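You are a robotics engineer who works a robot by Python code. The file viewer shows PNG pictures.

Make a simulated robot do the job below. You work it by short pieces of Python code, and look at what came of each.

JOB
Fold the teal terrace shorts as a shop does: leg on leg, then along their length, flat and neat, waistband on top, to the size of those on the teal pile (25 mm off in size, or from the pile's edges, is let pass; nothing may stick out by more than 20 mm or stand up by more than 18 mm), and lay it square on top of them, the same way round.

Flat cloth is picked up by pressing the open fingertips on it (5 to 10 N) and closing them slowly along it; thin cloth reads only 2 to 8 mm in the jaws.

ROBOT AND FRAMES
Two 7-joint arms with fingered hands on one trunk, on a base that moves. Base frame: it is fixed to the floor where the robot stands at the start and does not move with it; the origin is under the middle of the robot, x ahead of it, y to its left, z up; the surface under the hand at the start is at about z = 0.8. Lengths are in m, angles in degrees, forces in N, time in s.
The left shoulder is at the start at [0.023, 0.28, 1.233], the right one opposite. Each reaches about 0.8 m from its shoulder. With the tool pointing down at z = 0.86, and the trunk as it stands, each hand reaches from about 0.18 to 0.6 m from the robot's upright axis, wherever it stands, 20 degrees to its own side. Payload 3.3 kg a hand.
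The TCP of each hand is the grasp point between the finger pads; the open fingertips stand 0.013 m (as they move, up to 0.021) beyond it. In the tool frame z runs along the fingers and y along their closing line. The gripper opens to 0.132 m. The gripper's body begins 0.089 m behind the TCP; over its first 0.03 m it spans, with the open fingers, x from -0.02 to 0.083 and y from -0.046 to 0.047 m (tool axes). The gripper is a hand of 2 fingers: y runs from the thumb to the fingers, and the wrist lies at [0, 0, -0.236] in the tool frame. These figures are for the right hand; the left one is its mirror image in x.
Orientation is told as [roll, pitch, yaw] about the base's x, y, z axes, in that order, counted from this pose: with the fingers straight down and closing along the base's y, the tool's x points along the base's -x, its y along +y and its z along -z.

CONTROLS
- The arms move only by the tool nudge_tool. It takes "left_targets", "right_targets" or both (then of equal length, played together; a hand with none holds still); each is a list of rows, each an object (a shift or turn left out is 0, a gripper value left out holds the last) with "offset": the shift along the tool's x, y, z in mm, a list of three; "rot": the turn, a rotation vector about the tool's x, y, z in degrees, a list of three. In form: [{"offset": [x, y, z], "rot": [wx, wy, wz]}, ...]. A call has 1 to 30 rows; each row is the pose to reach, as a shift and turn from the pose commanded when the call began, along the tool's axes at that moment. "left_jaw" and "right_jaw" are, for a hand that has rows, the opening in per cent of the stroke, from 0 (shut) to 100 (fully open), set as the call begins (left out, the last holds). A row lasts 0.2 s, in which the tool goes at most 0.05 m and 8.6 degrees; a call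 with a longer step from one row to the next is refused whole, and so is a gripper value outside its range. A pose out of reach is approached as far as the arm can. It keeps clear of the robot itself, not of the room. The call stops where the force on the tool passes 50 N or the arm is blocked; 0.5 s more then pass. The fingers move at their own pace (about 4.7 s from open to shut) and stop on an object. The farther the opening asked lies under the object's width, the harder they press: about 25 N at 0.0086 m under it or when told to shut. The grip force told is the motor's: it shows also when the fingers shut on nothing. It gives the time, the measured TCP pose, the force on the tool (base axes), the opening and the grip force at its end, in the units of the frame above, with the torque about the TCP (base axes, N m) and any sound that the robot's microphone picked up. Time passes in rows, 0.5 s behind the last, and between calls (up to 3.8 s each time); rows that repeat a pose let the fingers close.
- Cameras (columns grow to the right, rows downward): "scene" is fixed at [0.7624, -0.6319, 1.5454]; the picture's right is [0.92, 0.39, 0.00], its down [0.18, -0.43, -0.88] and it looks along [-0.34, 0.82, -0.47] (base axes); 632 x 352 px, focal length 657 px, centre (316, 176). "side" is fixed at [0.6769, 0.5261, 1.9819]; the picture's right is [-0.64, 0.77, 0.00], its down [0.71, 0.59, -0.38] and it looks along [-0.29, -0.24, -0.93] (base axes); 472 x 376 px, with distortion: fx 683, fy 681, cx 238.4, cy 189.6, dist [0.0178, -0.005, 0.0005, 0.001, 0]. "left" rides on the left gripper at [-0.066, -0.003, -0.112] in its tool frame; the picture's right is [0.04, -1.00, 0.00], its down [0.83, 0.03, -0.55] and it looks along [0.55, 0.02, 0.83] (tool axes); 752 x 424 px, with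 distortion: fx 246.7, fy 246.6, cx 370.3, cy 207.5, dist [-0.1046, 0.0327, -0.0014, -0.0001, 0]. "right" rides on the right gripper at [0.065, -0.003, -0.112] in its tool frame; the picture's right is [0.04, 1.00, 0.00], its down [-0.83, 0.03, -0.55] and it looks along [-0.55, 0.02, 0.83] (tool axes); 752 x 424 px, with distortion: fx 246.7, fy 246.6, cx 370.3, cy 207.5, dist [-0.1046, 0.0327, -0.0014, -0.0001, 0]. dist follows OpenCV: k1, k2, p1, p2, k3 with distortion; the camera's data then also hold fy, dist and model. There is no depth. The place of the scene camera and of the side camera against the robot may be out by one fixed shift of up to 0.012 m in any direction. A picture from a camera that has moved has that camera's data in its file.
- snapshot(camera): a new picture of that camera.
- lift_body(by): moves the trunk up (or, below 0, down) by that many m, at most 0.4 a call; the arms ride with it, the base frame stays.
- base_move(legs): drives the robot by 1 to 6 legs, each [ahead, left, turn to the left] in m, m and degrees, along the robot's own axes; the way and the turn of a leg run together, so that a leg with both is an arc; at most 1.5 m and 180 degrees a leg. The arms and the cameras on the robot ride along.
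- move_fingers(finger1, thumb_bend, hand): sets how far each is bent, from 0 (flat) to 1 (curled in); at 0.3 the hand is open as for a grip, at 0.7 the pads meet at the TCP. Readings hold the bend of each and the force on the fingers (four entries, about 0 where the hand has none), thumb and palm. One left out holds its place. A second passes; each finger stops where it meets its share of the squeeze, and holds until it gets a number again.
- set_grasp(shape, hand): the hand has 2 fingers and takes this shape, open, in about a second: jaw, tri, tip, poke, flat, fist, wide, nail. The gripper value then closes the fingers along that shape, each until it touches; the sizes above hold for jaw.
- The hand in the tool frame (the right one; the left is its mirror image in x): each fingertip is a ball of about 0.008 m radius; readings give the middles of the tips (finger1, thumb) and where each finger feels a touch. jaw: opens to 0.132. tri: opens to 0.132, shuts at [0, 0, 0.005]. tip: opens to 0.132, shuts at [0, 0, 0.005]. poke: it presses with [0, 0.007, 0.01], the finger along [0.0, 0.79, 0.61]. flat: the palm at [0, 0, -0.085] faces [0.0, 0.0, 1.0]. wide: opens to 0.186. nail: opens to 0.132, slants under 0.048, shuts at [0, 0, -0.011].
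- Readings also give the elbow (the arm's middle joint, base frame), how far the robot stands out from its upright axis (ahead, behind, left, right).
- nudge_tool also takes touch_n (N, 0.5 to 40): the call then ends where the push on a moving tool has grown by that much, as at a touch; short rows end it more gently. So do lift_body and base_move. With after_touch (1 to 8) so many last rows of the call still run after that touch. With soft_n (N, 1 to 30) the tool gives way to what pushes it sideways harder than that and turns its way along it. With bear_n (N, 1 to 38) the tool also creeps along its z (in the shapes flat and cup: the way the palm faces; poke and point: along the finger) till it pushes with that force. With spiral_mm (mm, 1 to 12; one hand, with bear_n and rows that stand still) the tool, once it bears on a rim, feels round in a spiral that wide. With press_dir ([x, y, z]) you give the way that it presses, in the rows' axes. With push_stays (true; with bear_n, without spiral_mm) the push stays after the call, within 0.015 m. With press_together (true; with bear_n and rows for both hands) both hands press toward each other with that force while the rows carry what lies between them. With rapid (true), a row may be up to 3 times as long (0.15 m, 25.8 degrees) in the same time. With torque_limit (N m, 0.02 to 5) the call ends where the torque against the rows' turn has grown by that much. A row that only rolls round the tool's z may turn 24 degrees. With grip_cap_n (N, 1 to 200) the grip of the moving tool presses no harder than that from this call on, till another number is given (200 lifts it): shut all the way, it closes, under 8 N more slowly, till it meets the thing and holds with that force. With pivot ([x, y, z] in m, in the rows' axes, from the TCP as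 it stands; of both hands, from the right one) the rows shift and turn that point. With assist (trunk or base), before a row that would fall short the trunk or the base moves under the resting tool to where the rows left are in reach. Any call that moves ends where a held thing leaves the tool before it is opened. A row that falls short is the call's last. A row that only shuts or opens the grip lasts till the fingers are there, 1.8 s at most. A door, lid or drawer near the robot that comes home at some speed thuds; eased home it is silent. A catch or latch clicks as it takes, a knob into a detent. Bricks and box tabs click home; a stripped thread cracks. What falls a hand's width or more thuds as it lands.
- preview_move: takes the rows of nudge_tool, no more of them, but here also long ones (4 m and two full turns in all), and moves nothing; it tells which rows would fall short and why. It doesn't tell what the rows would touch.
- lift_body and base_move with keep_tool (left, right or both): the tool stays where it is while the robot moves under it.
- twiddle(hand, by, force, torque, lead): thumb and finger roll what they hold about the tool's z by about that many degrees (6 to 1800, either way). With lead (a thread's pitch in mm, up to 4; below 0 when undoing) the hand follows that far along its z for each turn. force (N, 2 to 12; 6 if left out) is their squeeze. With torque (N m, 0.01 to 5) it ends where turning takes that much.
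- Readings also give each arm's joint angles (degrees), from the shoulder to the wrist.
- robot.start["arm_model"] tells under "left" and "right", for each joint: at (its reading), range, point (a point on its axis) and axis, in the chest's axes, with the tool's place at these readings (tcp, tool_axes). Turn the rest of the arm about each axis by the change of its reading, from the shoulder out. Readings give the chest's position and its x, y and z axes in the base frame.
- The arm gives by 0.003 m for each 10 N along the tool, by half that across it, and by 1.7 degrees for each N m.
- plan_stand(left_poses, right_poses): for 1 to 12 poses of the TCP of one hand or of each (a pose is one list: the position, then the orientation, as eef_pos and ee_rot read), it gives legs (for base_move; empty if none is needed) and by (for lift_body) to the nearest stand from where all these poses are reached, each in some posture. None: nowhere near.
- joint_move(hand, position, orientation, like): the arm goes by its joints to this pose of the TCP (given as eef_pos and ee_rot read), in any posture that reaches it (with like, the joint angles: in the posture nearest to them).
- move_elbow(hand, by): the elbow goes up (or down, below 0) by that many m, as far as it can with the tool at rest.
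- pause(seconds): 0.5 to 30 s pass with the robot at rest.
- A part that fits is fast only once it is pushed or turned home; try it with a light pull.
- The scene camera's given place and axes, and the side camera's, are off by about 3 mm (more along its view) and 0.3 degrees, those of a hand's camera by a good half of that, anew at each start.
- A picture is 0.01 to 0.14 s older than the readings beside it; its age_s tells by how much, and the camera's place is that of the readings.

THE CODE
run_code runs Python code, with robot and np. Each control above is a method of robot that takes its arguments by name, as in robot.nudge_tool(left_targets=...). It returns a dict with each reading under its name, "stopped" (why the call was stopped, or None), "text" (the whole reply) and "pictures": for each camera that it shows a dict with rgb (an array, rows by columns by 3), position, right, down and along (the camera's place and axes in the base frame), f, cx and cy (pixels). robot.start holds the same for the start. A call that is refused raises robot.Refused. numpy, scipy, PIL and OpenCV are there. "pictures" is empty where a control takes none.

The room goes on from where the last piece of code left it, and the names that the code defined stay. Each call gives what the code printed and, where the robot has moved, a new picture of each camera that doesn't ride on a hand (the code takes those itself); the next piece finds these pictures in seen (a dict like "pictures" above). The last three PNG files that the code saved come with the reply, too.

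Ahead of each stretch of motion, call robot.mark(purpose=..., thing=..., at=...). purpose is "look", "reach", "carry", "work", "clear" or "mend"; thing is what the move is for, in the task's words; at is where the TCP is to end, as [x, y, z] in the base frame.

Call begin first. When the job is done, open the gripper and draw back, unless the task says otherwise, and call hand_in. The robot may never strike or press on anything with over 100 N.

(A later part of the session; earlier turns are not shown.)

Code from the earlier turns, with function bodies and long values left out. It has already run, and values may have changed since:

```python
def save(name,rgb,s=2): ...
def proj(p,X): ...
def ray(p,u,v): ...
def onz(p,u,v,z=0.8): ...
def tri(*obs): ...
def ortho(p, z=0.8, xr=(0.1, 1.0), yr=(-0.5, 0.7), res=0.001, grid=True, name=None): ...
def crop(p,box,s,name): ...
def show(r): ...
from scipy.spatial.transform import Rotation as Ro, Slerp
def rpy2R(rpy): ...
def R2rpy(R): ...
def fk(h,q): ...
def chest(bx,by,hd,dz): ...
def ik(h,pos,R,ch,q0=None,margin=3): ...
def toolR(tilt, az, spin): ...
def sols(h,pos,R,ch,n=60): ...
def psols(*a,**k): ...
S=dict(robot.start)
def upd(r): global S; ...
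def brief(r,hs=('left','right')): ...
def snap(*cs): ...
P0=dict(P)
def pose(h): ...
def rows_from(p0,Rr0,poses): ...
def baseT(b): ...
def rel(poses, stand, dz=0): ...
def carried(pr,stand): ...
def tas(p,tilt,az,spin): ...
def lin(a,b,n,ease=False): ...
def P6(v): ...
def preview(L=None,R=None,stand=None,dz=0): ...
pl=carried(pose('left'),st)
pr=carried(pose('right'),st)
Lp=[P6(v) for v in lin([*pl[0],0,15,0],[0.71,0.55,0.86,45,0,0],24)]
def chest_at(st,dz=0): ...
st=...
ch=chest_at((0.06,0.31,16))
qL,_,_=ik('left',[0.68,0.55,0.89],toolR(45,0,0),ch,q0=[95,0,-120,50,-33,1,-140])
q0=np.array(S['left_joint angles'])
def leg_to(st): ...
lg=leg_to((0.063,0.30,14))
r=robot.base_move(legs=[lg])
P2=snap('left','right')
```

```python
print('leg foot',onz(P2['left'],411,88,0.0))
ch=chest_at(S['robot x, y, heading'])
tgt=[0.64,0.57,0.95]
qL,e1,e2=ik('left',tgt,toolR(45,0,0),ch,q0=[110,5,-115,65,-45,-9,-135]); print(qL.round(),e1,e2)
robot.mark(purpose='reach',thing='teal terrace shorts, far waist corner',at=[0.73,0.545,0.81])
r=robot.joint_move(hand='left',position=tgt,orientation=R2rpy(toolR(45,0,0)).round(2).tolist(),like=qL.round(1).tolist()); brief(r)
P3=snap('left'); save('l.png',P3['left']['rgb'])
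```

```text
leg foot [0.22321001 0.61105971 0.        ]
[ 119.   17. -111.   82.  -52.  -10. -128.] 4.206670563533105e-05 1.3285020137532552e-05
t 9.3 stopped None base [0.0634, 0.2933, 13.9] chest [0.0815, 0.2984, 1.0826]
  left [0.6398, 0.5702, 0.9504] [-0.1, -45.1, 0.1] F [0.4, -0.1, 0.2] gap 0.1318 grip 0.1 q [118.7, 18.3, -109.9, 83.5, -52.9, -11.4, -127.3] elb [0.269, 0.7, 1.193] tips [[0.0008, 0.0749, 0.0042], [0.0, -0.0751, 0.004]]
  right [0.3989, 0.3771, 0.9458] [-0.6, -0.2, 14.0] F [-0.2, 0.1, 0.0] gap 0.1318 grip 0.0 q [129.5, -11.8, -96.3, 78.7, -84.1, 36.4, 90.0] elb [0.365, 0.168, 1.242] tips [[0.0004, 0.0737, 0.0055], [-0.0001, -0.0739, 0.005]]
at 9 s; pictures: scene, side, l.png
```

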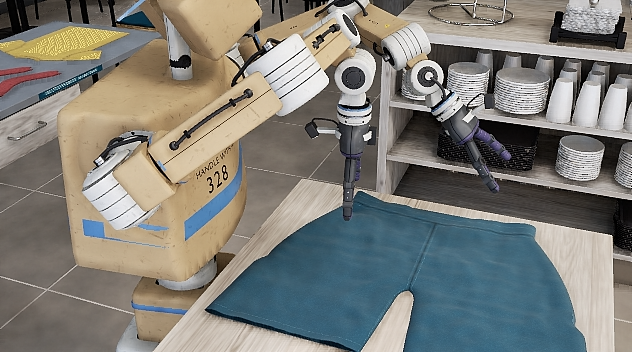

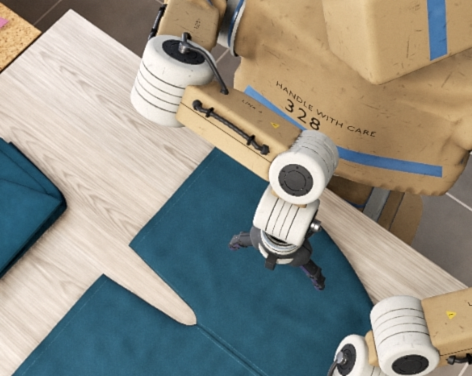

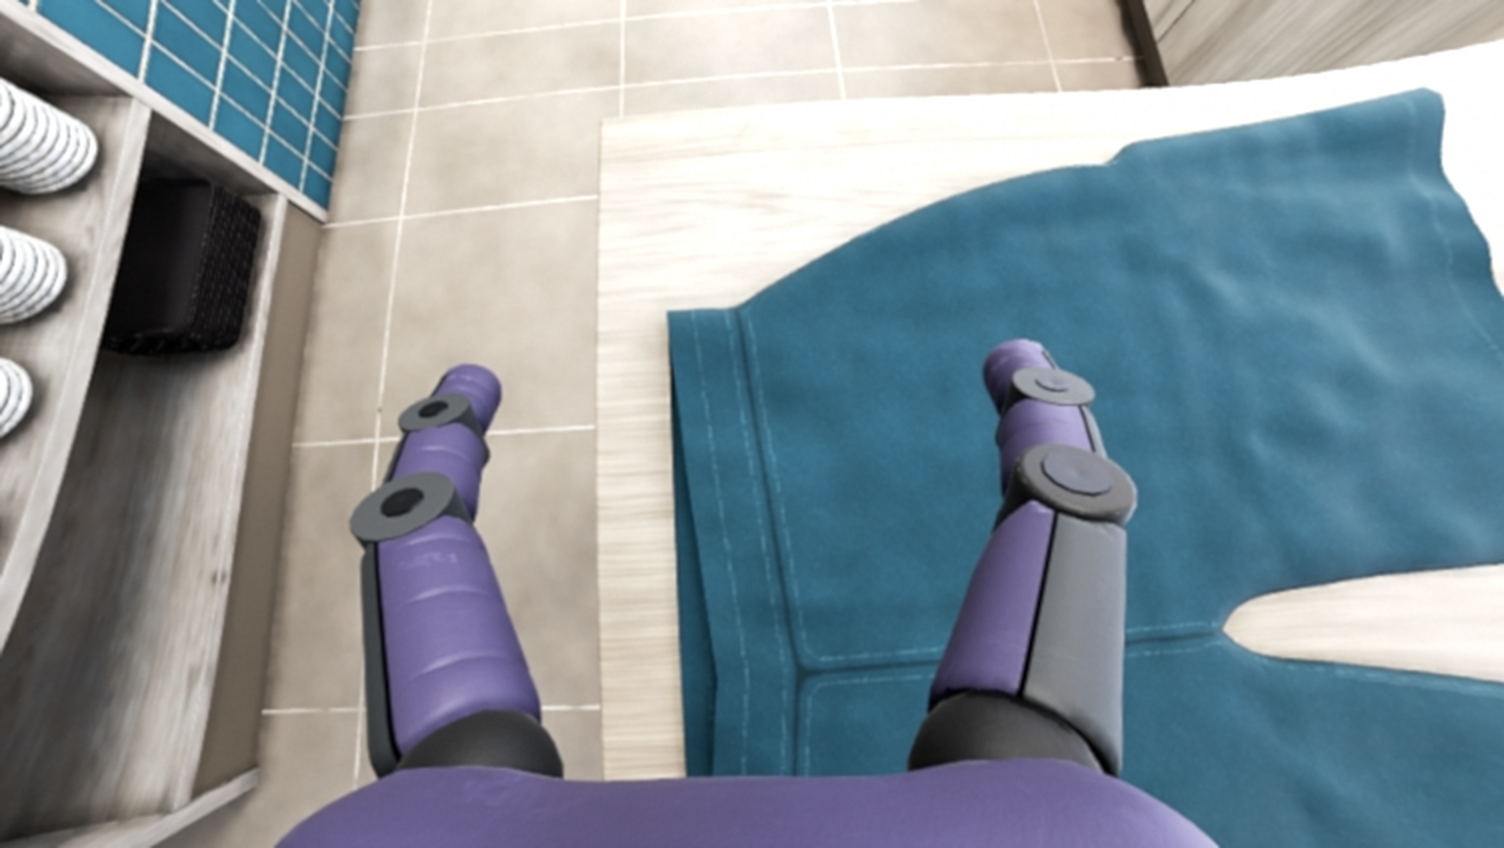

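```python
ortho(P3['left'],z=0.805,xr=(0.45,0.95),yr=(0.05,0.7),res=0.0005,name='o_left.png')
print('waist corner',tri((P3['left'],333.5,155.5),(P0['scene'],535,226)))
def check_rows(rows):
    p=np.zeros(3);R=Ro.identity();m=[0,0]
    for r in rows:
        o=np.array(r['offset']);Q=Ro.from_rotvec(np.radians(r['rot']))
        m=[max(m[0],np.linalg.norm(o-p)),max(m[1],np.degrees((Q*R.inv()).magnitude()))];p=o;R=Q
    return np.round(m,1)
pl=pose('left')[0]; pr=pose('right')[0]
Lp=[P6(v) for v in lin([*pl,45,0,0],[0.73,0.545,0.845,48,0,0],24)]+[tas([0.73,0.545,0.80],48,0,0)]
Rp=[P6(v) for v in lin([*pr,0,14,0],[0.838,0.19,0.86,47,3,180],24)]+[tas([0.838,0.19,0.80],47,3,180)]
print(preview(L=Lp,R=Rp)['text'])
```

```text
waist corner (array([0.7316, 0.6168, 0.8088]), [0.0057, 0.0057])
every row is in reach
left fingertips at the last pose, as now bent (base frame): [[0.734, 0.619, 0.796], [0.734, 0.47, 0.796]]
right fingertips at the last pose, as now bent (base frame): [[0.845, 0.115, 0.798], [0.837, 0.263, 0.798]]
at 9 s; pictures: scene, side, o_left.png
```

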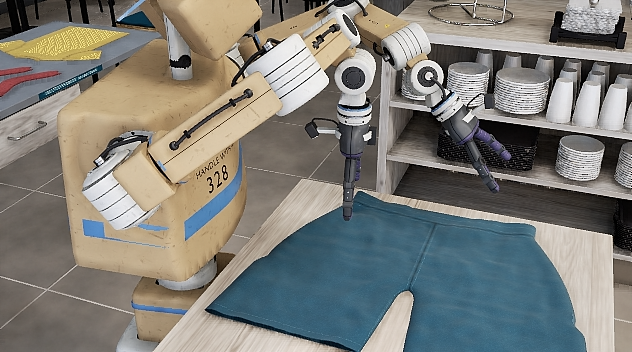

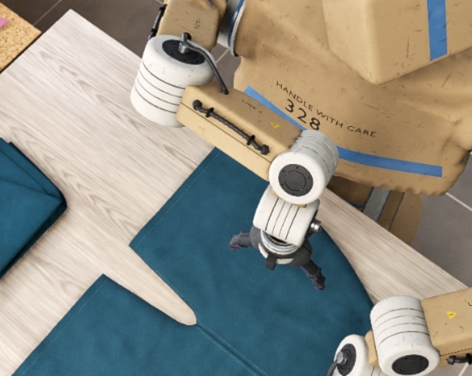

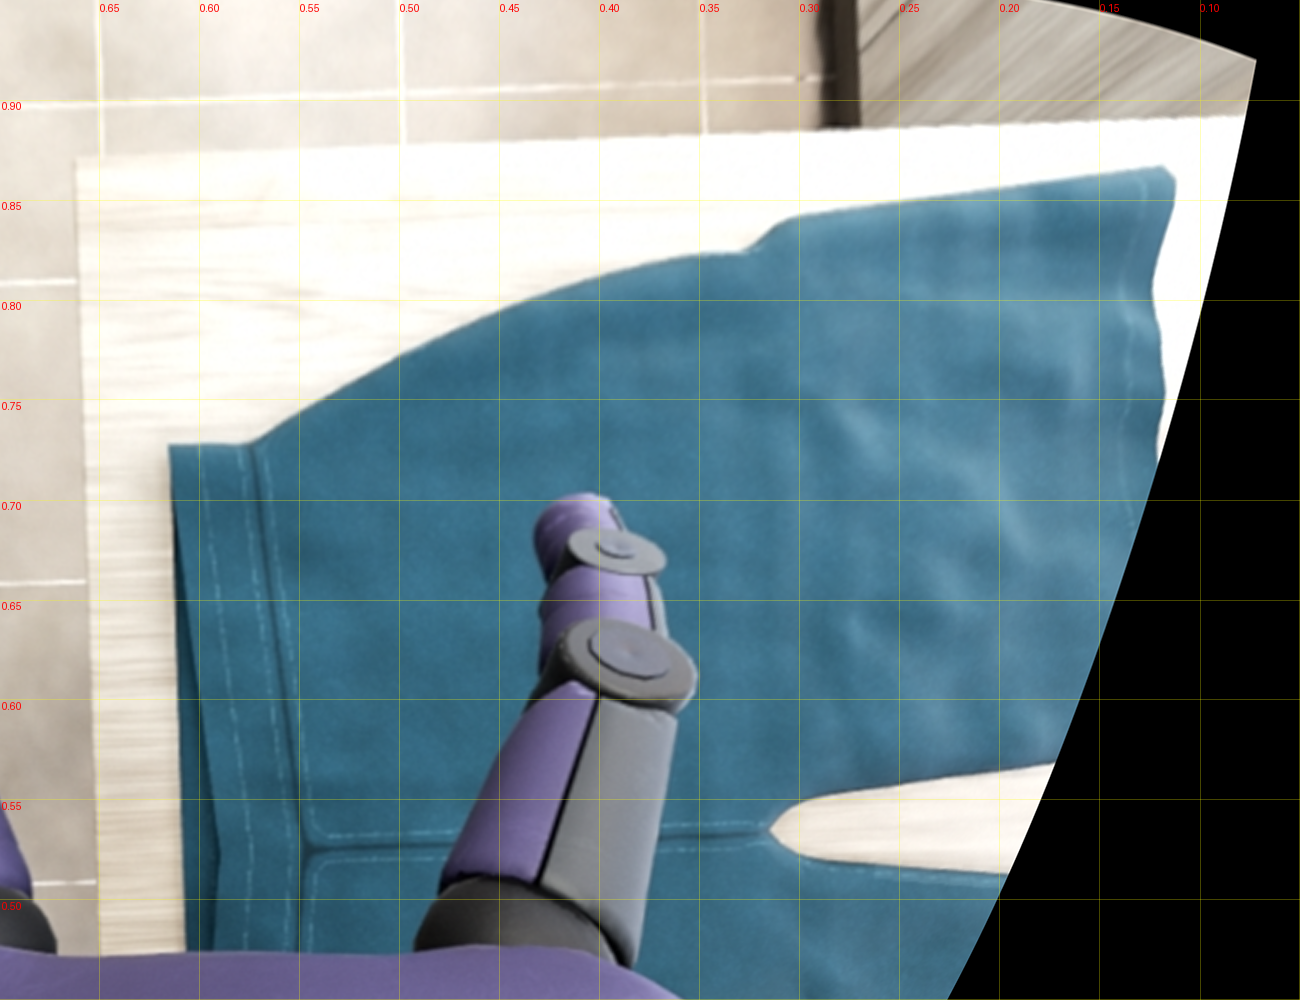

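```python
def go(L=None,R=None,cmd=None,**kw):
    for h,ps in (('left',L),('right',R)):
        if ps is not None:
            rows=rows_from(*((cmd or {}).get(h) or pose(h)),ps); kw[h+'_targets']=rows
            m=check_rows(rows); assert m[0]<=50 and (m[1]<=8.6 or kw.get('rapid')),(h,m)
    r=robot.nudge_tool(**kw); brief(r); return r
n=26
Lp=[P6(v) for v in lin([*pl,45,0,0],[0.714,0.55,0.85,48,8,0],n)]
Rv=lin([*pr,0,14,0],[0.831,0.187,0.85,47,5,180],n)
for i,v in enumerate(Rv): v[2]+=0.03*np.sin(np.pi*(i+1)/n)
Rp=[P6(v) for v in Rv]
print(preview(L=Lp+[tas([0.714,0.55,0.805],48,8,0)],R=Rp+[tas([0.831,0.187,0.805],47,5,180)])['text'])
robot.mark(purpose='reach',thing='teal terrace shorts, far leg edge',at=[0.831,0.187,0.82])
r=go(Lp,Rp,left_jaw=42,right_jaw=42)
P4=snap('left','right'); save('l.png',P4['left']['rgb']); save('r.png',P4['right']['rgb'])
ortho(P4['right'],z=0.805,xr=(0.6,0.95),yr=(0.0,0.45),res=0.0005,name='o_right.png')
```

```text
every row is in reach
left fingertips at the last pose, as now bent (base frame): [[0.707, 0.624, 0.801], [0.728, 0.476, 0.801]]
right fingertips at the last pose, as now bent (base frame): [[0.84, 0.113, 0.803], [0.827, 0.26, 0.803]]
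t 15.7 stopped None base [0.0634, 0.2933, 13.9] chest [0.083, 0.2971, 1.0831]
  left [0.7144, 0.5503, 0.8489] [-0.1, -47.8, 7.7] F [0.5, -0.5, 0.3] gap 0.0559 grip 0.1 q [101.7, 0.4, -116.3, 53.1, -42.0, -15.4, -130.1] elb [0.318, 0.62, 1.11] tips [[0.0, 0.0344, 0.0051], [-0.0003, -0.0355, 0.004]]
  right [0.8299, 0.1862, 0.8509] [0.0, 47.1, -175.1] F [0.4, 0.3, 2.1] gap 0.0557 grip 0.0 q [104.3, 15.6, -123.9, 53.4, -40.1, -11.1, -127.4] elb [0.453, 0.043, 1.119] tips [[0.0, 0.0349, 0.005], [-0.0003, -0.0369, 0.004]]
at 16 s; pictures: scene, side, l.png, r.png, o_right.png
```

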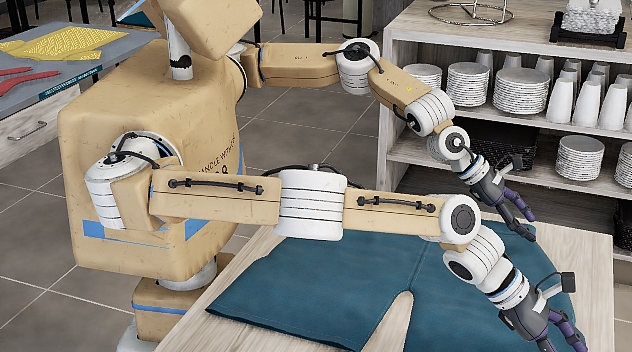

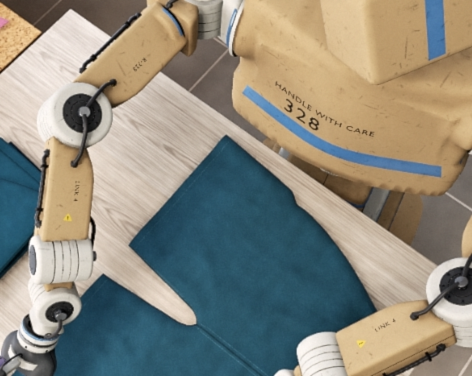

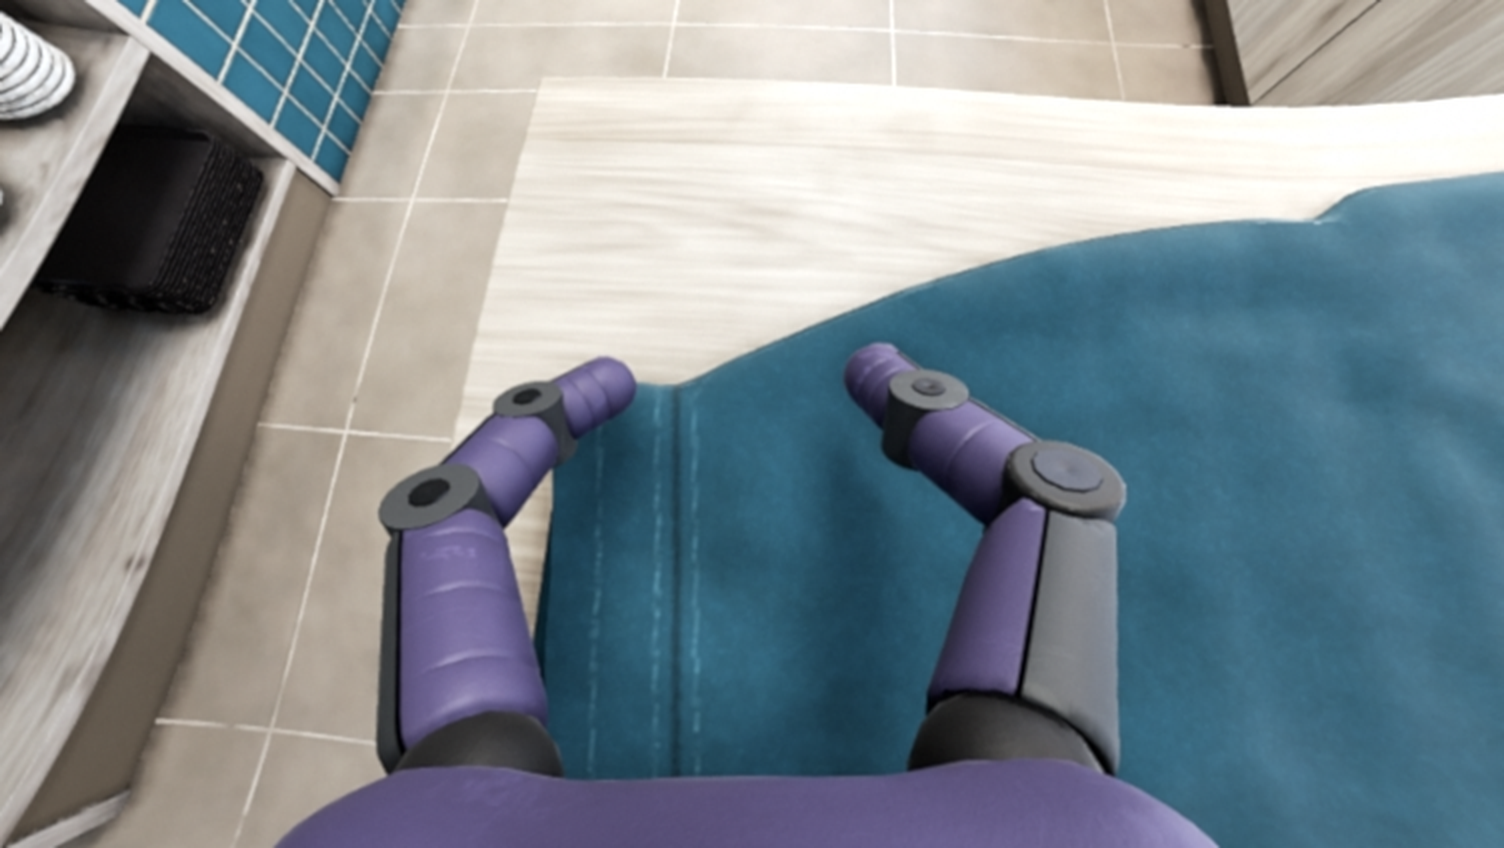

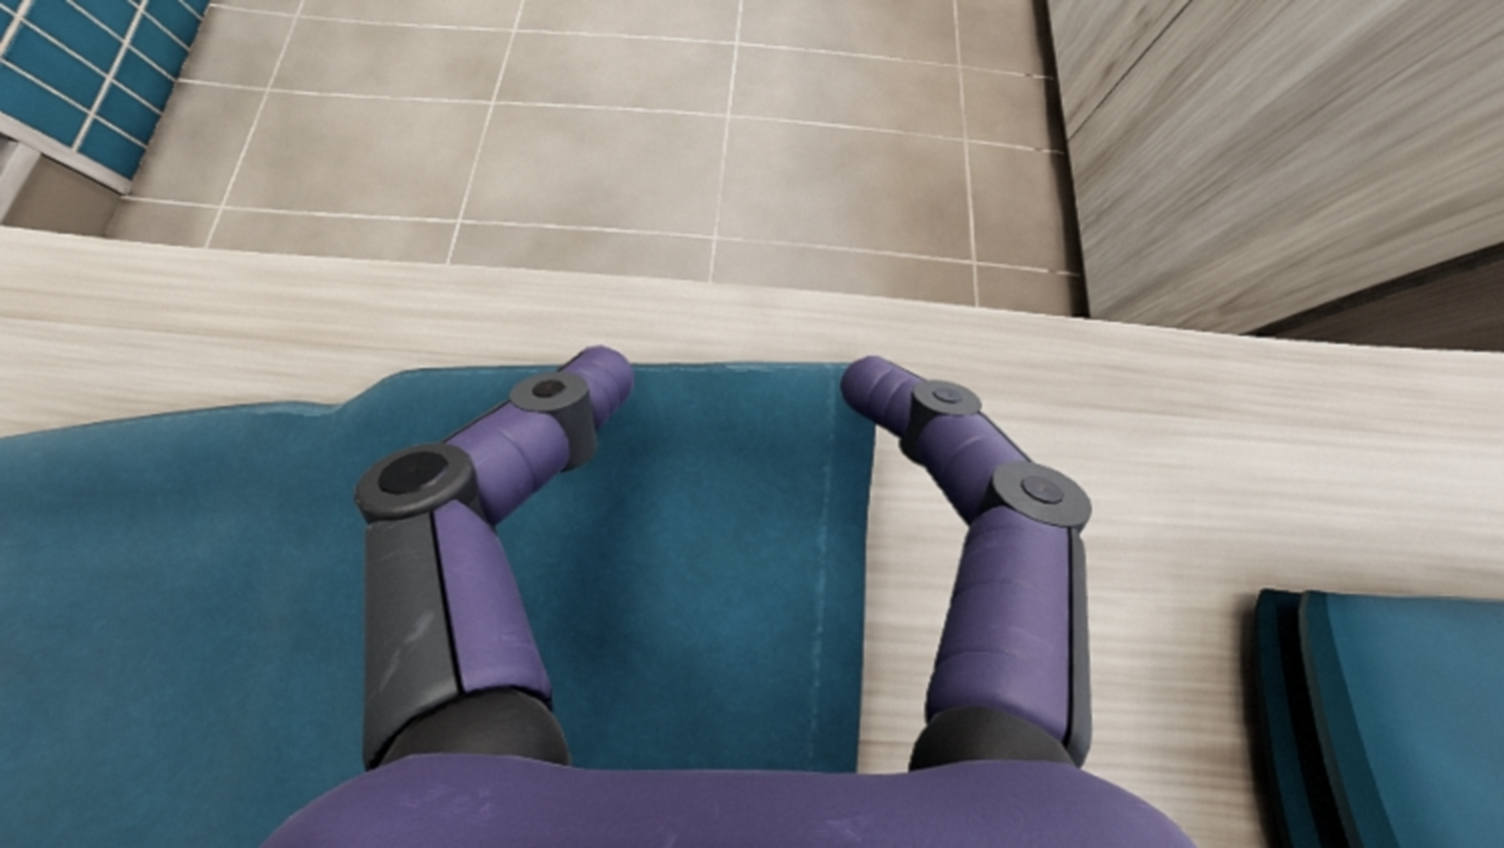

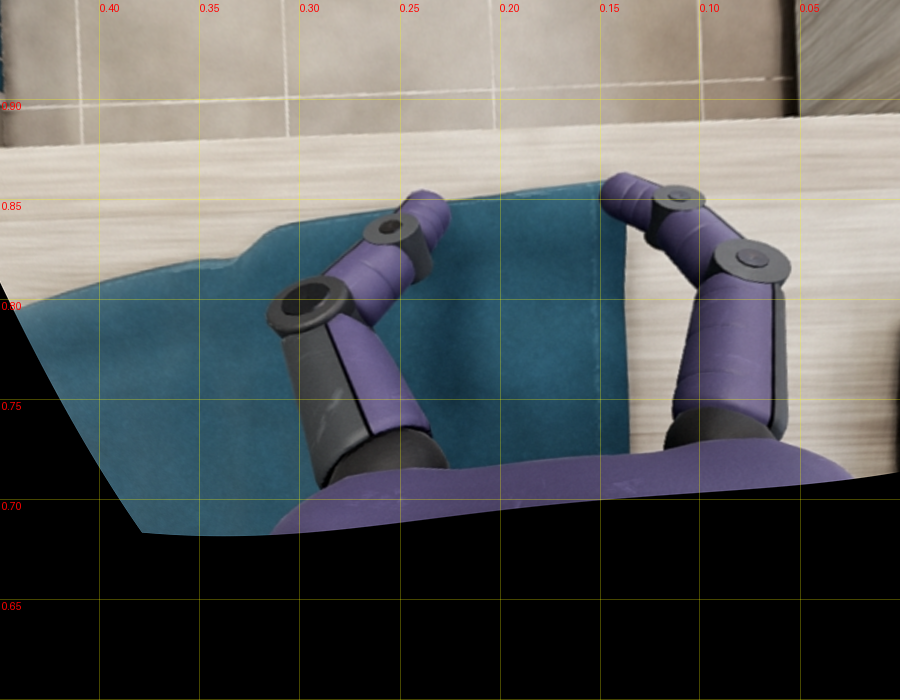

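```python
Lp=[P6(v) for v in lin([*pose('left')[0],48,8,0],[0.719,0.553,0.825,48,8,0],4)]+[P6(v) for v in lin([0.719,0.553,0.825,48,8,0],[0.719,0.553,0.805,48,8,0],10)]
Rp=[P6(v) for v in lin([*pose('right')[0],47,5,180],[0.832,0.187,0.825,47,5,180],4)]+[P6(v) for v in lin([0.832,0.187,0.825,47,5,180],[0.832,0.187,0.805,47,5,180],10)]
robot.mark(purpose='reach',thing='teal terrace shorts, far leg edge',at=[0.832,0.187,0.812])
r=go(Lp,Rp,touch_n=5)
print(r['left_finger forces'],r['right_finger forces'])
P5=snap('left','right'); save('l.png',P5['left']['rgb']); save('r.png',P5['right']['rgb'])
```

```text
t 19.0 stopped stopped in row 12 (right hand): the force on the tool changed by as much as was asked; the commanded pose now lies on the row's line, as far along as the tool got base [0.0634, 0.2933, 13.9] chest [0.0822, 0.2968, 1.0842]
  left [0.7193, 0.5526, 0.814] [0.4, -48.3, 7.9] F [-1.2, -0.6, 3.8] gap 0.0552 grip 0.1 q [96.6, -1.9, -118.7, 47.3, -37.7, -15.7, -131.8] elb [0.32, 0.609, 1.084] tips [[0.0006, 0.0363, 0.0044], [-0.0003, -0.0355, 0.004]]
  right [0.8319, 0.1875, 0.8157] [0.0, 47.1, -175.0] F [0.5, 0.3, 4.1] gap 0.0552 grip 0.0 q [97.9, 14.8, -120.6, 48.5, -37.5, -13.4, -131.9] elb [0.455, 0.048, 1.089] tips [[0.0009, 0.0355, 0.0047], [0.0006, -0.0365, 0.0049]]
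[0.0, 0.0, 0.0, 0.0, 0.0, 0.0] [0.1, 0.0, 0.0, 0.0, 0.0, 0.1]
at 19 s; pictures: scene, side, l.png, r.png
```

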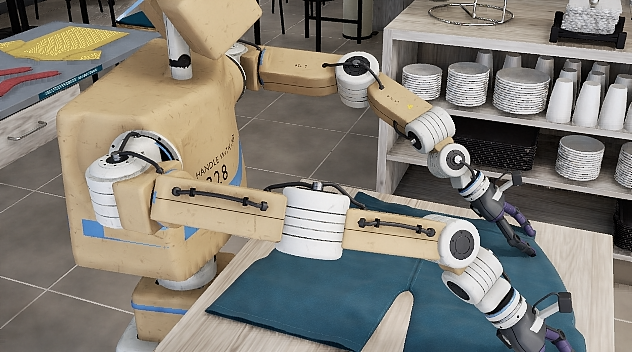

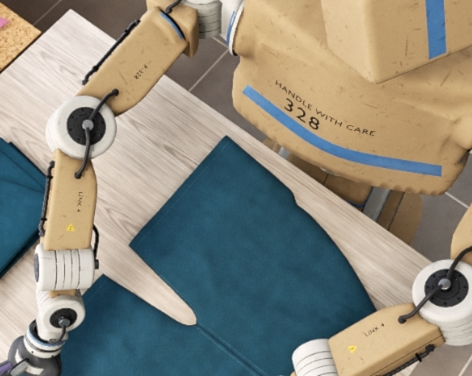

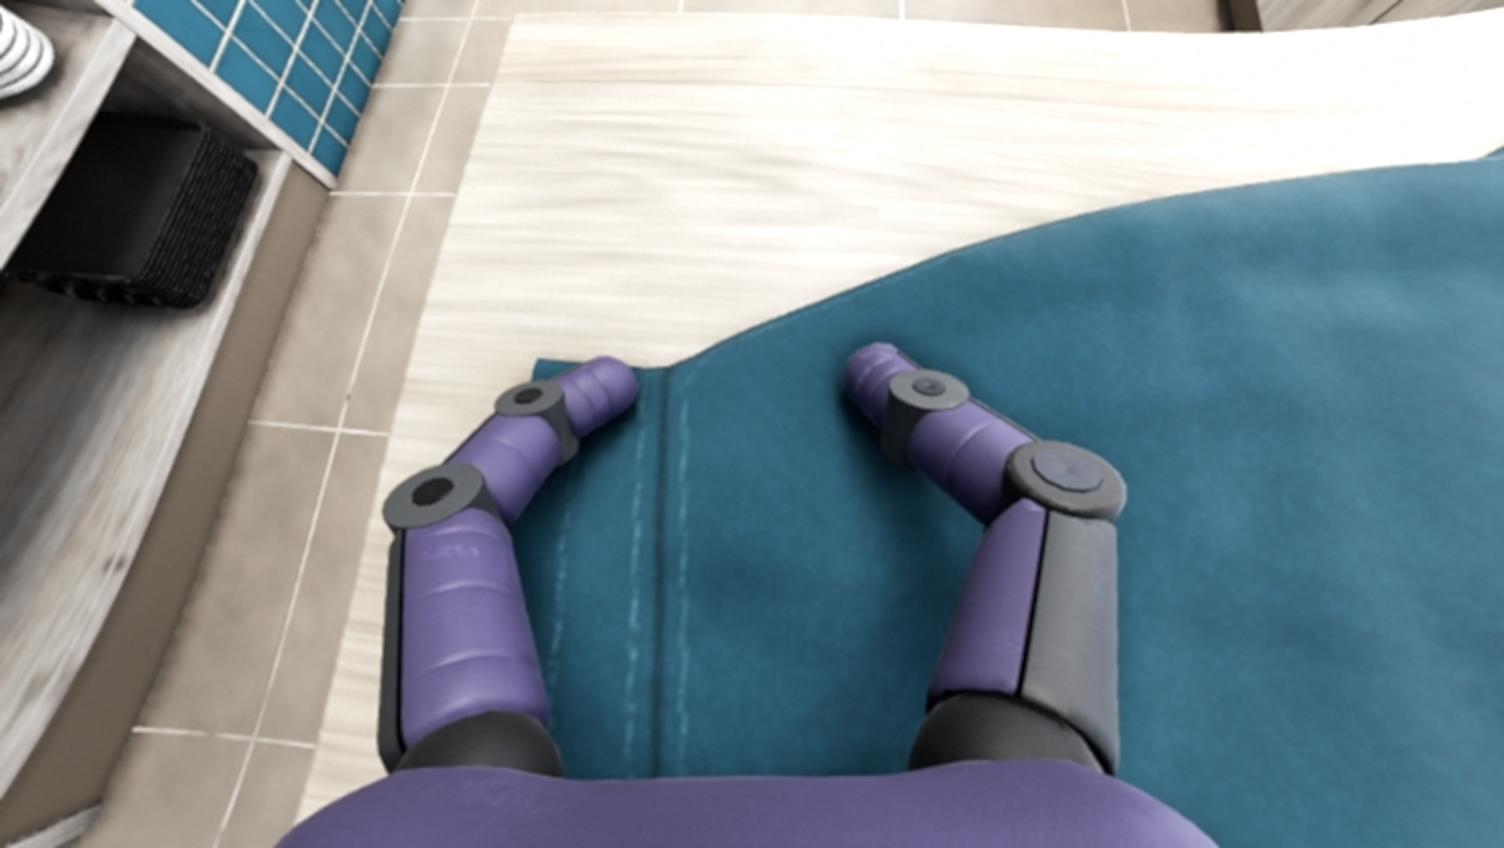

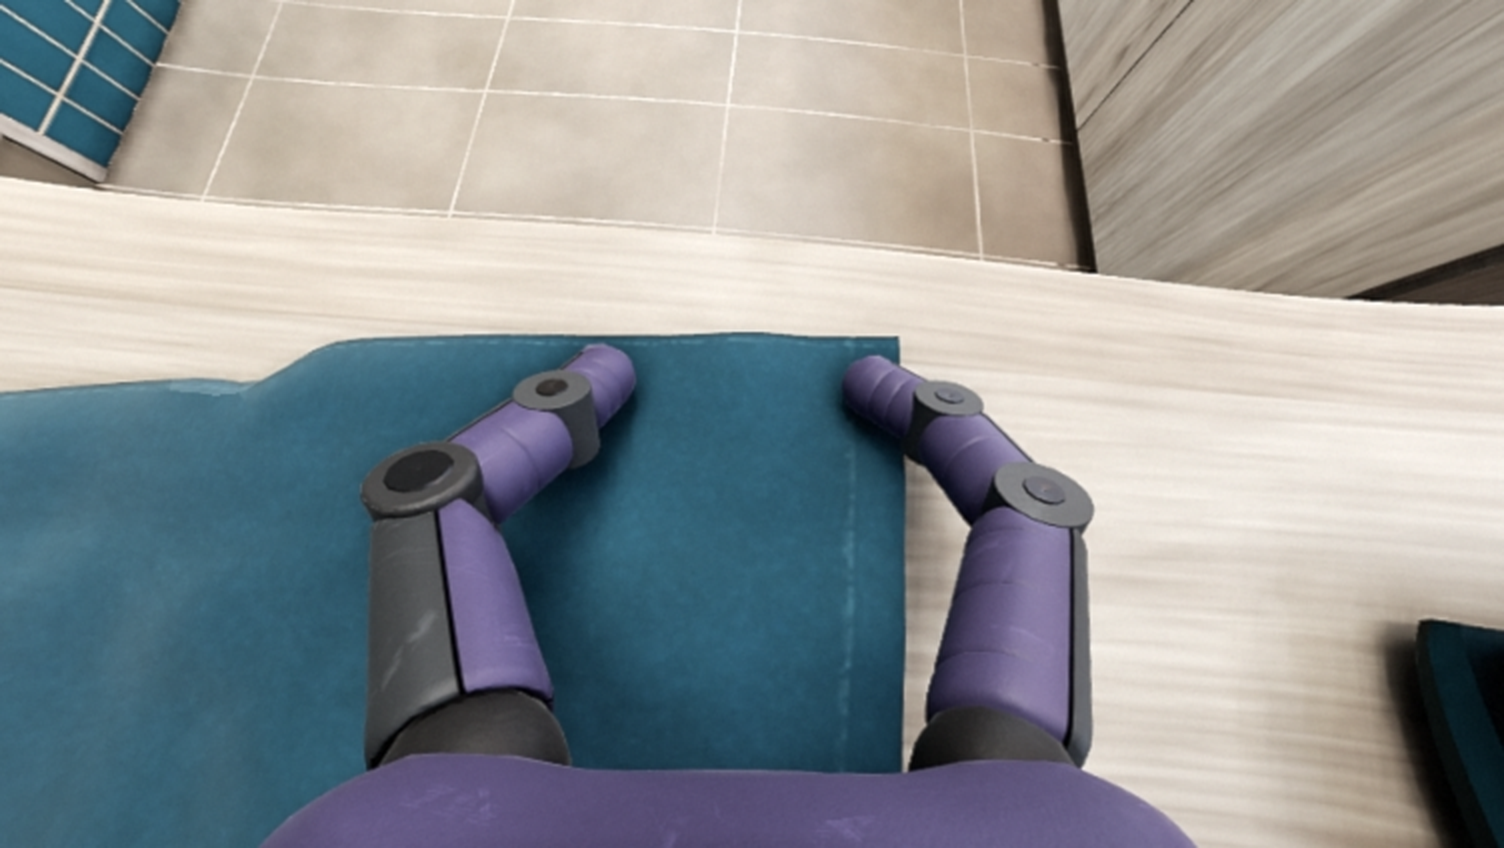

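```python
def pinch(h,shift,n=10,extra=4,force=7,**kw):
    p,R=pose(h); sh=R.T@np.array(shift)*1000
    rows=[{'offset':(sh*min(1,(i+1)/n)).round(2).tolist()} for i in range(n+extra)]
    r=robot.nudge_tool(**{h+'_targets':rows,h+'_jaw':0},bear_n=force,press_dir=(R.T@np.array([0,0,-1.])).round(3).tolist(),**kw)
    brief(r); print(r[h+'_finger forces']); return r
robot.mark(purpose='reach',thing='teal terrace shorts, far hem corner',at=[0.830,0.207,0.813])
r=pinch('right',[-0.0017,0.02,0])
P6_=snap('right'); save('r.png',P6_['right']['rgb'])
```

```text
t 22.3 stopped None base [0.0634, 0.2933, 13.9] chest [0.082, 0.297, 1.0842]
  left [0.7188, 0.5531, 0.8139] [0.2, -48.2, 7.9] F [0.3, -1.3, 3.4] gap 0.0557 grip 0.0 q [96.6, -1.7, -118.7, 47.6, -37.6, -15.8, -131.7] elb [0.32, 0.61, 1.084] tips [[0.0006, 0.0363, 0.0044], [-0.0001, -0.0357, 0.0042]]
  right [0.8301, 0.2076, 0.816] [-0.1, 47.2, -175.2] F [0.4, 1.7, 6.8] gap 0.0 grip 24.7 q [97.1, 11.4, -120.2, 45.3, -38.5, -13.2, -131.2] elb [0.453, 0.066, 1.086] tips [[-0.0002, 0.0144, 0.005], [0.0003, -0.005, 0.0047]]
[0.1, 0.0, 0.1, 0.0, 0.0, 0.0]
at 22 s; pictures: scene, side, r.png
```

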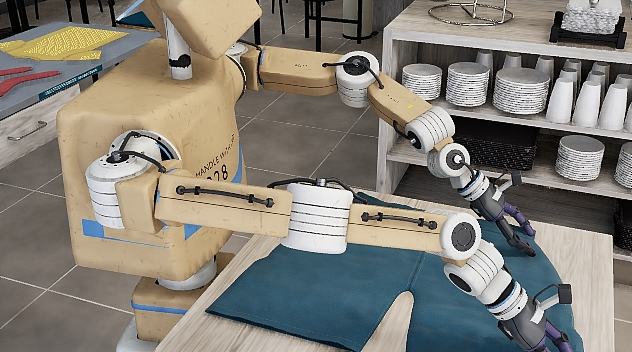

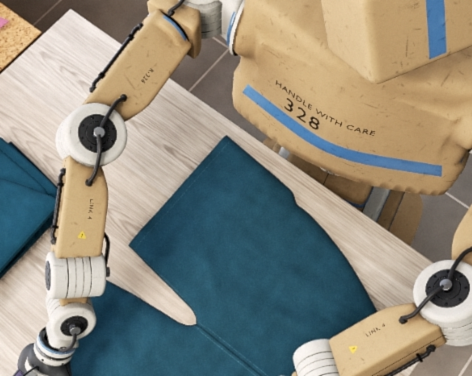

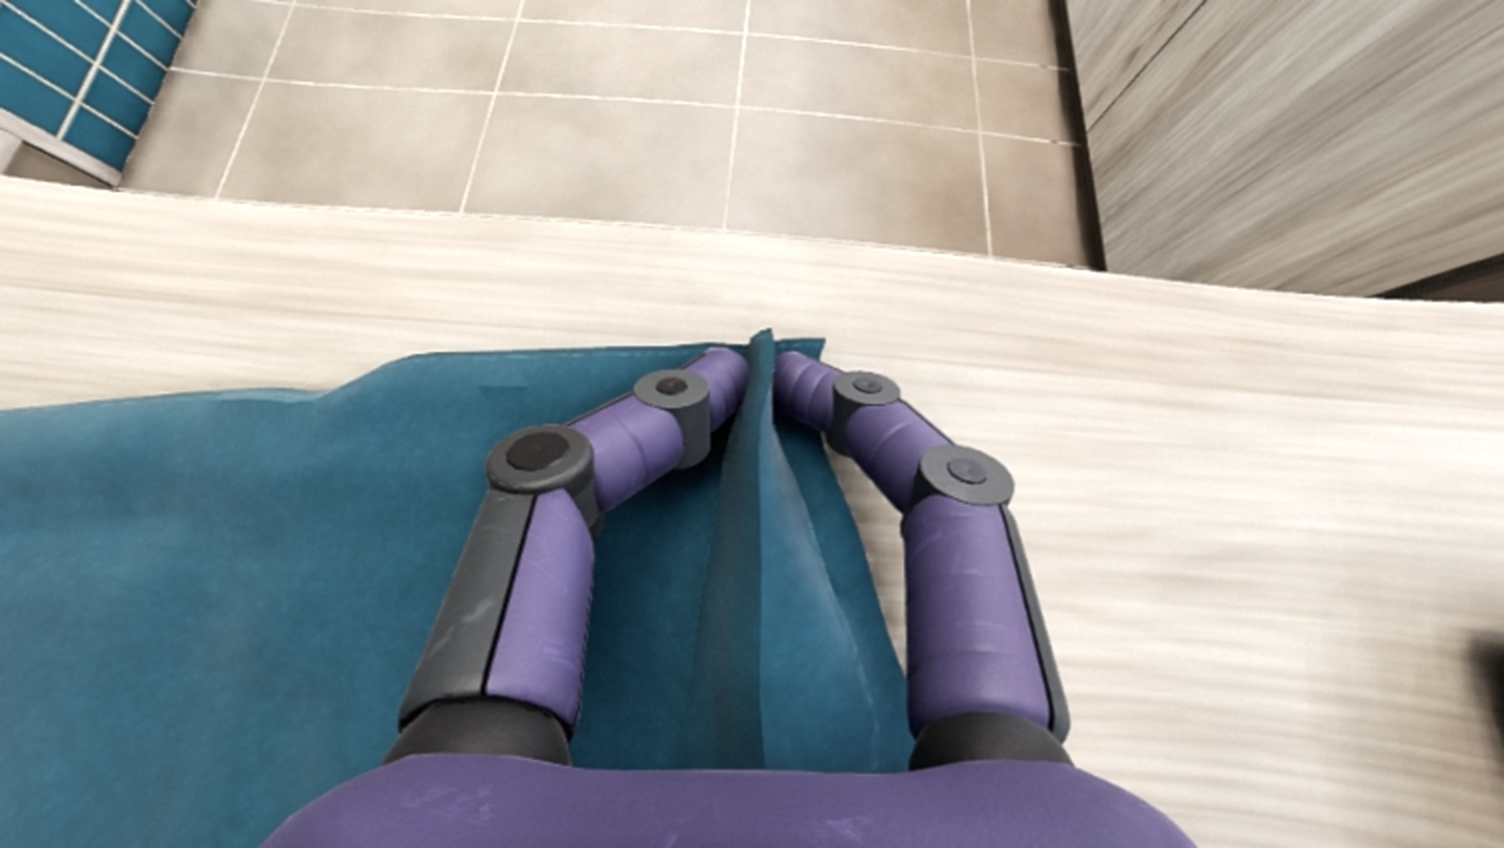

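```python
robot.mark(purpose='reach',thing='teal terrace shorts, far waist corner',at=[0.722,0.531,0.813])
r=pinch('left',[0.003,-0.022,0])
P6_=snap('left','right'); save('l.png',P6_['left']['rgb']); save('r.png',P6_['right']['rgb'])
```

```text
t 25.6 stopped None base [0.0634, 0.2933, 13.9] chest [0.0815, 0.2965, 1.0843]
  left [0.7218, 0.5296, 0.8129] [0.1, -48.4, 7.9] F [-0.4, -2.7, 7.2] gap 0.0115 grip 25.2 q [95.5, -6.0, -118.5, 43.1, -38.5, -15.3, -131.5] elb [0.322, 0.588, 1.079] tips [[-0.0001, 0.0205, 0.0029], [0.0001, 0.0035, 0.002]]
  right [0.8301, 0.2075, 0.8161] [-0.2, 47.2, -175.2] F [0.3, 2.0, 6.6] gap 0.0 grip 24.6 q [97.0, 11.2, -120.2, 44.9, -38.4, -12.9, -131.3] elb [0.453, 0.066, 1.086] tips [[-0.0002, 0.0144, 0.005], [0.0003, -0.005, 0.0047]]
[0.1, 0.0, 0.0, 0.1, 0.0, 0.0]
at 26 s; pictures: scene, side, l.png, r.png
```

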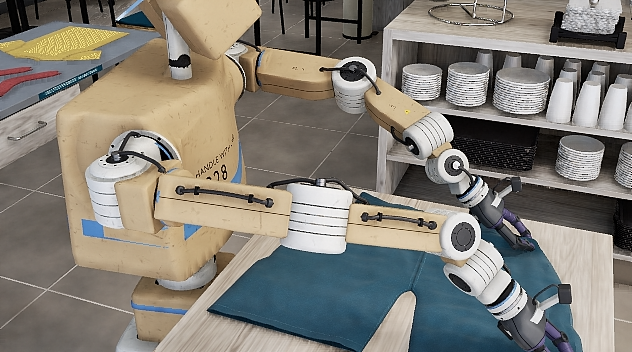

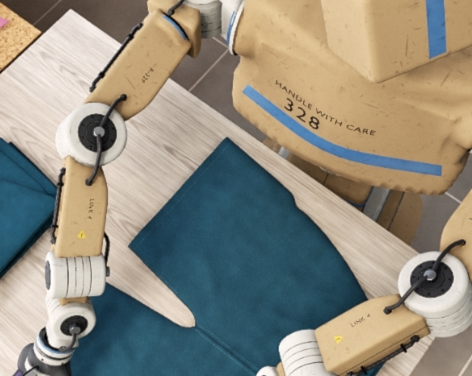

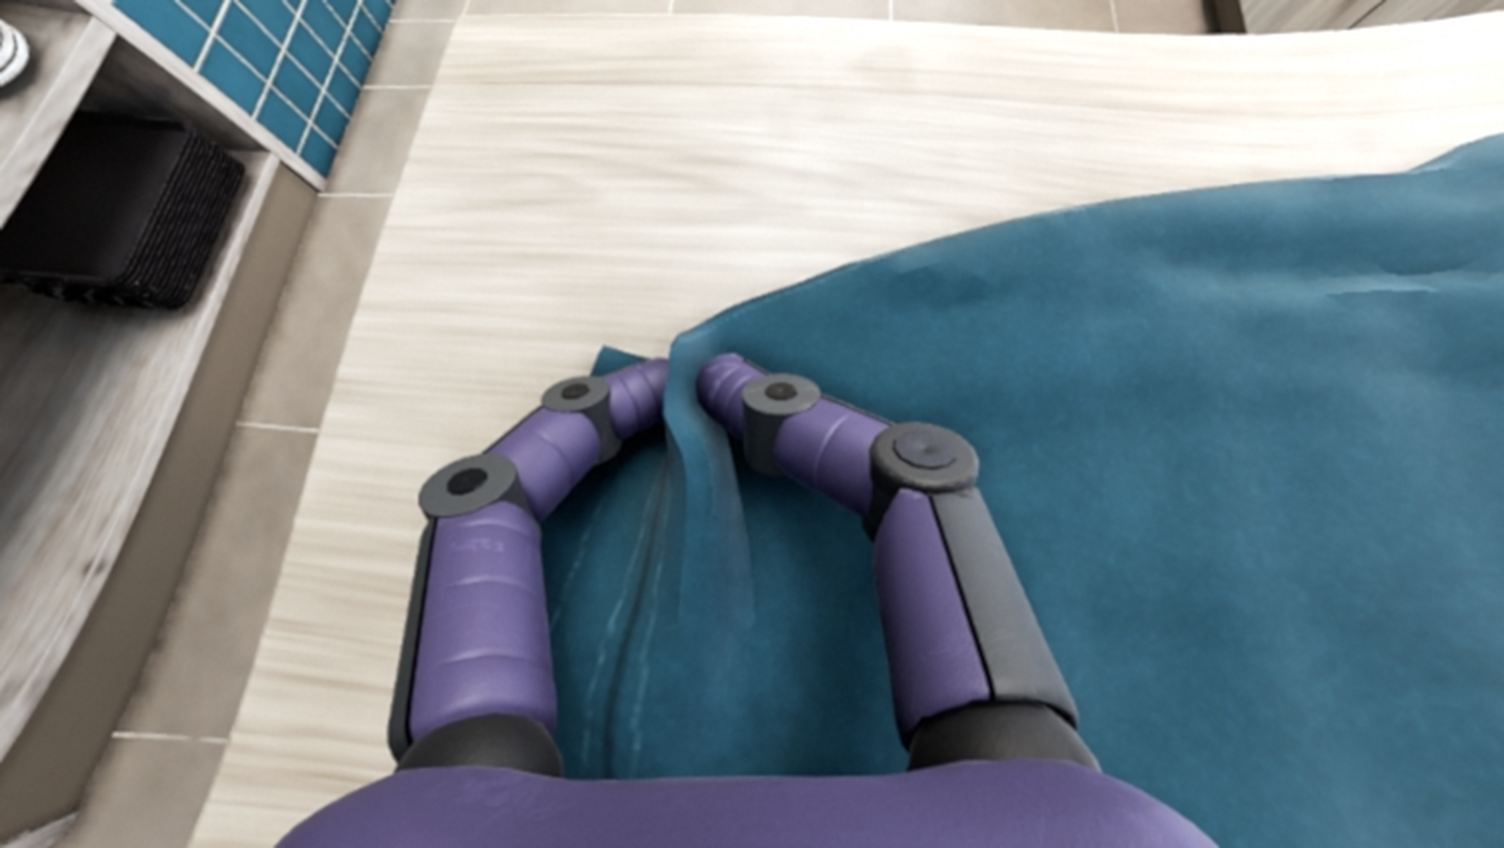

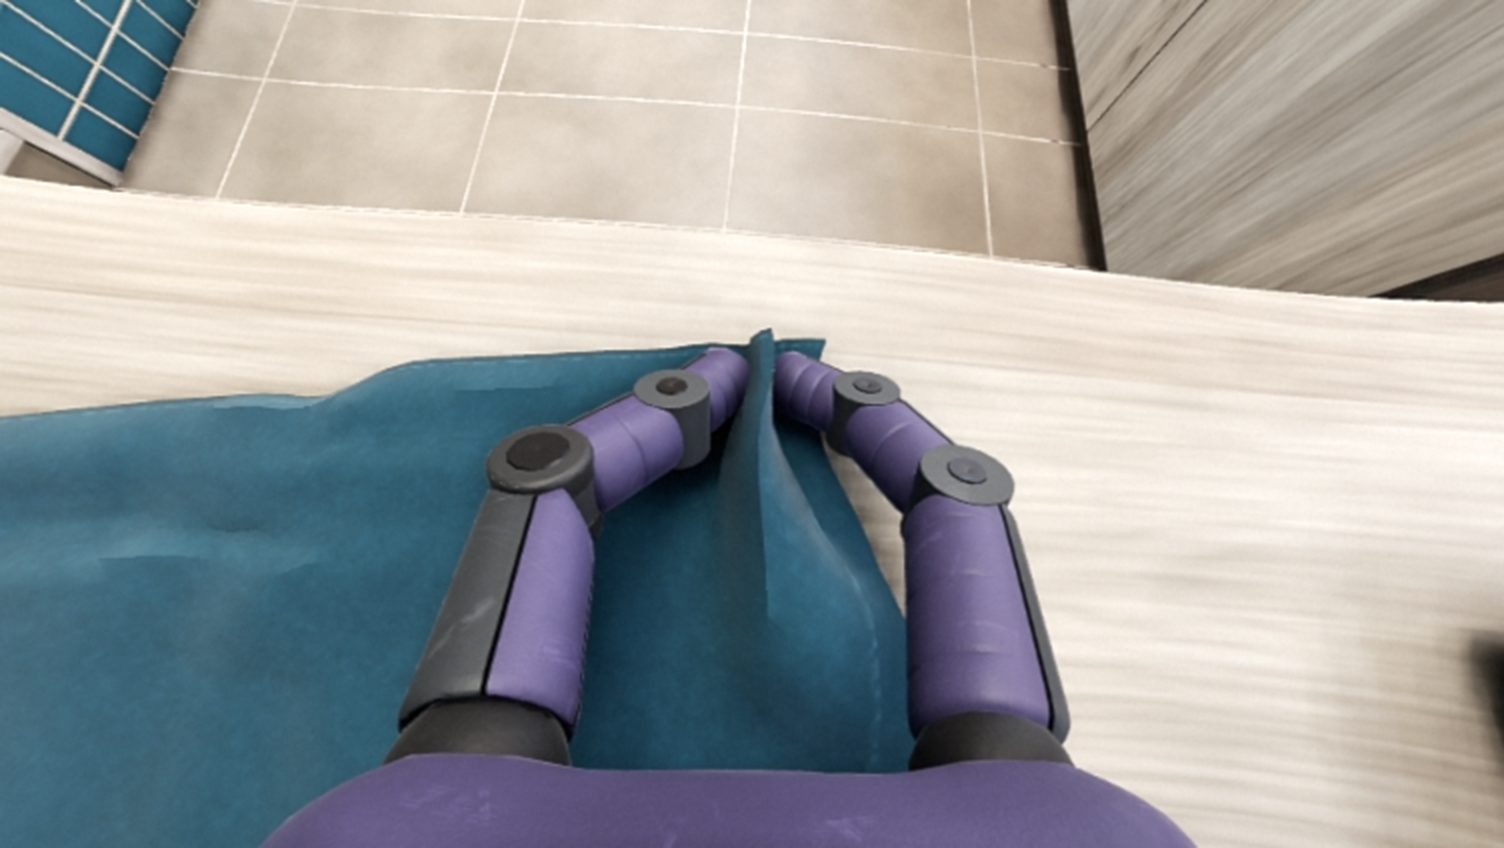

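```python
pl=pose('left')[0]; pr=pose('right')[0]
def arcpath(p0,p1,a0,a1,n,bulge):
    # from p0 to p1, bowed by the vector bulge; a0,a1 = tilt,az,spin
    out=[]
    for t in np.arange(1,n+1)/n:
        p=np.array(p0)*(1-t)+np.array(p1)*t+np.array(bulge)*4*t*(1-t)
        out.append(tas(p,*(np.array(a0)*(1-t)+np.array(a1)*t)))
    return out
L1=arcpath(pl,[0.662,0.528,0.937],[48.4,8,0],[62,2,0],12,[0.011,0,0.004])
R1=arcpath(pr,[0.729,0.203,1.01],[47.2,5,180],[62,2,180],12,[0.017,0,0.007])
print(preview(L=L1,R=R1)['text'])
b=S['robot x, y, heading']
for back in [0.27,0.30,0.34]:
  for tilt in [55,65]:
    st=(b[0]-back,b[1]-0.015,b[2])
    l2=L1[-1][0]+[-back,-0.015,0]; r2=R1[-1][0]+[-back,-0.015,0]
    L3=arcpath(l2,[0.335,0.515,0.83],[62,2,0],[tilt,-8,0],12,[0,0,0]); R3=arcpath(r2,[0.25,0.186,0.83],[62,2,180],[tilt,-5,180],12,[0,0,0.03])
    print(back,tilt,preview(L=L1+rel(L3,st),R=R1+rel(R3,st))['text'].split('fingertips')[0])
```

```text
every row is in reach
left fingertips at the last pose, as now bent (base frame): [[0.664, 0.55, 0.934], [0.664, 0.532, 0.934]]
right fingertips at the last pose, as now bent (base frame): [[0.735, 0.189, 1.007], [0.734, 0.208, 1.007]]
0.27 55 right hand would fall short: row 23, 24 (row 23: the arm would meet the robot's body; short by 0.019 m and 1.0 degrees; the last pose is in reach with the trunk moved by 0.05 m; with assist the robot looks for a place from which the rows are in reach)
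left 
0.27 65 right hand would fall short: row 21, 22, 23, 24 (row 21: the arm would meet the robot's body; short by 0.023 m and 1.0 degrees; the last pose is in reach with the trunk moved by 0.05 m; with assist the robot looks for a place from which the rows are in reach)
left 
0.3 55 right hand would fall short: row 24 (row 24: the arm would meet the robot's body; short by 0.008 m and 0.0 degrees; another posture of the arm reaches the last pose; with assist the robot looks for a place from which the rows are in reach)
left 
0.3 65 right hand would fall short: row 22, 23, 24 (row 22: the arm would meet the robot's body; short by 0.026 m and 1.0 degrees; another posture of the arm reaches the last pose; with assist the robot looks for a place from which the rows are in reach)
left 
0.34 55 every row is in reach
left 
0.34 65 right hand would fall short: row 23, 24 (row 23: the arm would meet the robot's body; short by 0.014 m and 0.0 degrees; another posture of the arm reaches the last pose; with assist the robot looks for a place from which the rows are in reach)
left
at 26 s; pictures: scene, side
```

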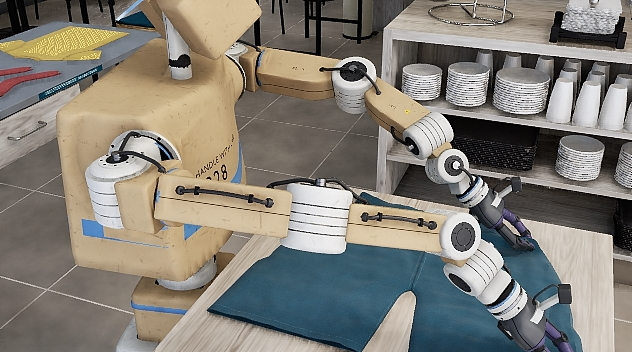

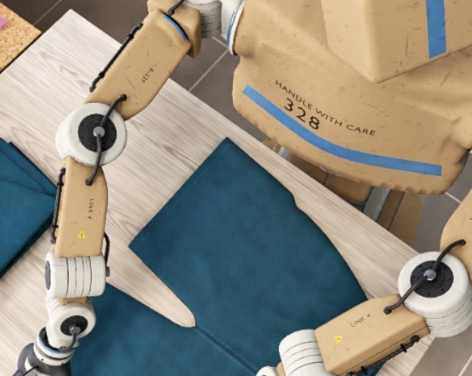

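```python
robot.mark(purpose='work',thing='teal terrace shorts, fold leg on leg',at=[0.25,0.186,0.83])
r=go(L1,R1)
Q=snap('left','right'); save('l.png',Q['left']['rgb']); save('r.png',Q['right']['rgb'])
```

```text
t 28.6 stopped None base [0.0634, 0.2933, 13.9] chest [0.0825, 0.2971, 1.0842]
  left [0.6626, 0.5294, 0.9344] [-0.2, -61.6, 2.4] F [0.1, -1.6, -0.5] gap 0.0092 grip 25.0 q [112.7, 14.1, -114.8, 90.9, -40.9, -37.8, -121.2] elb [0.288, 0.684, 1.166] tips [[0.0002, 0.02, 0.0026], [0.0001, 0.0035, 0.002]]
  right [0.7302, 0.2028, 1.0088] [-0.1, 61.6, -177.8] F [0.7, 1.9, 1.6] gap 0.0 grip 25.2 q [122.6, 24.0, -109.8, 96.6, -70.7, -36.3, -99.1] elb [0.426, -0.004, 1.208] tips [[-0.0002, 0.0144, 0.005], [0.0003, -0.005, 0.0047]]
at 29 s; pictures: scene, side, l.png, r.png
```

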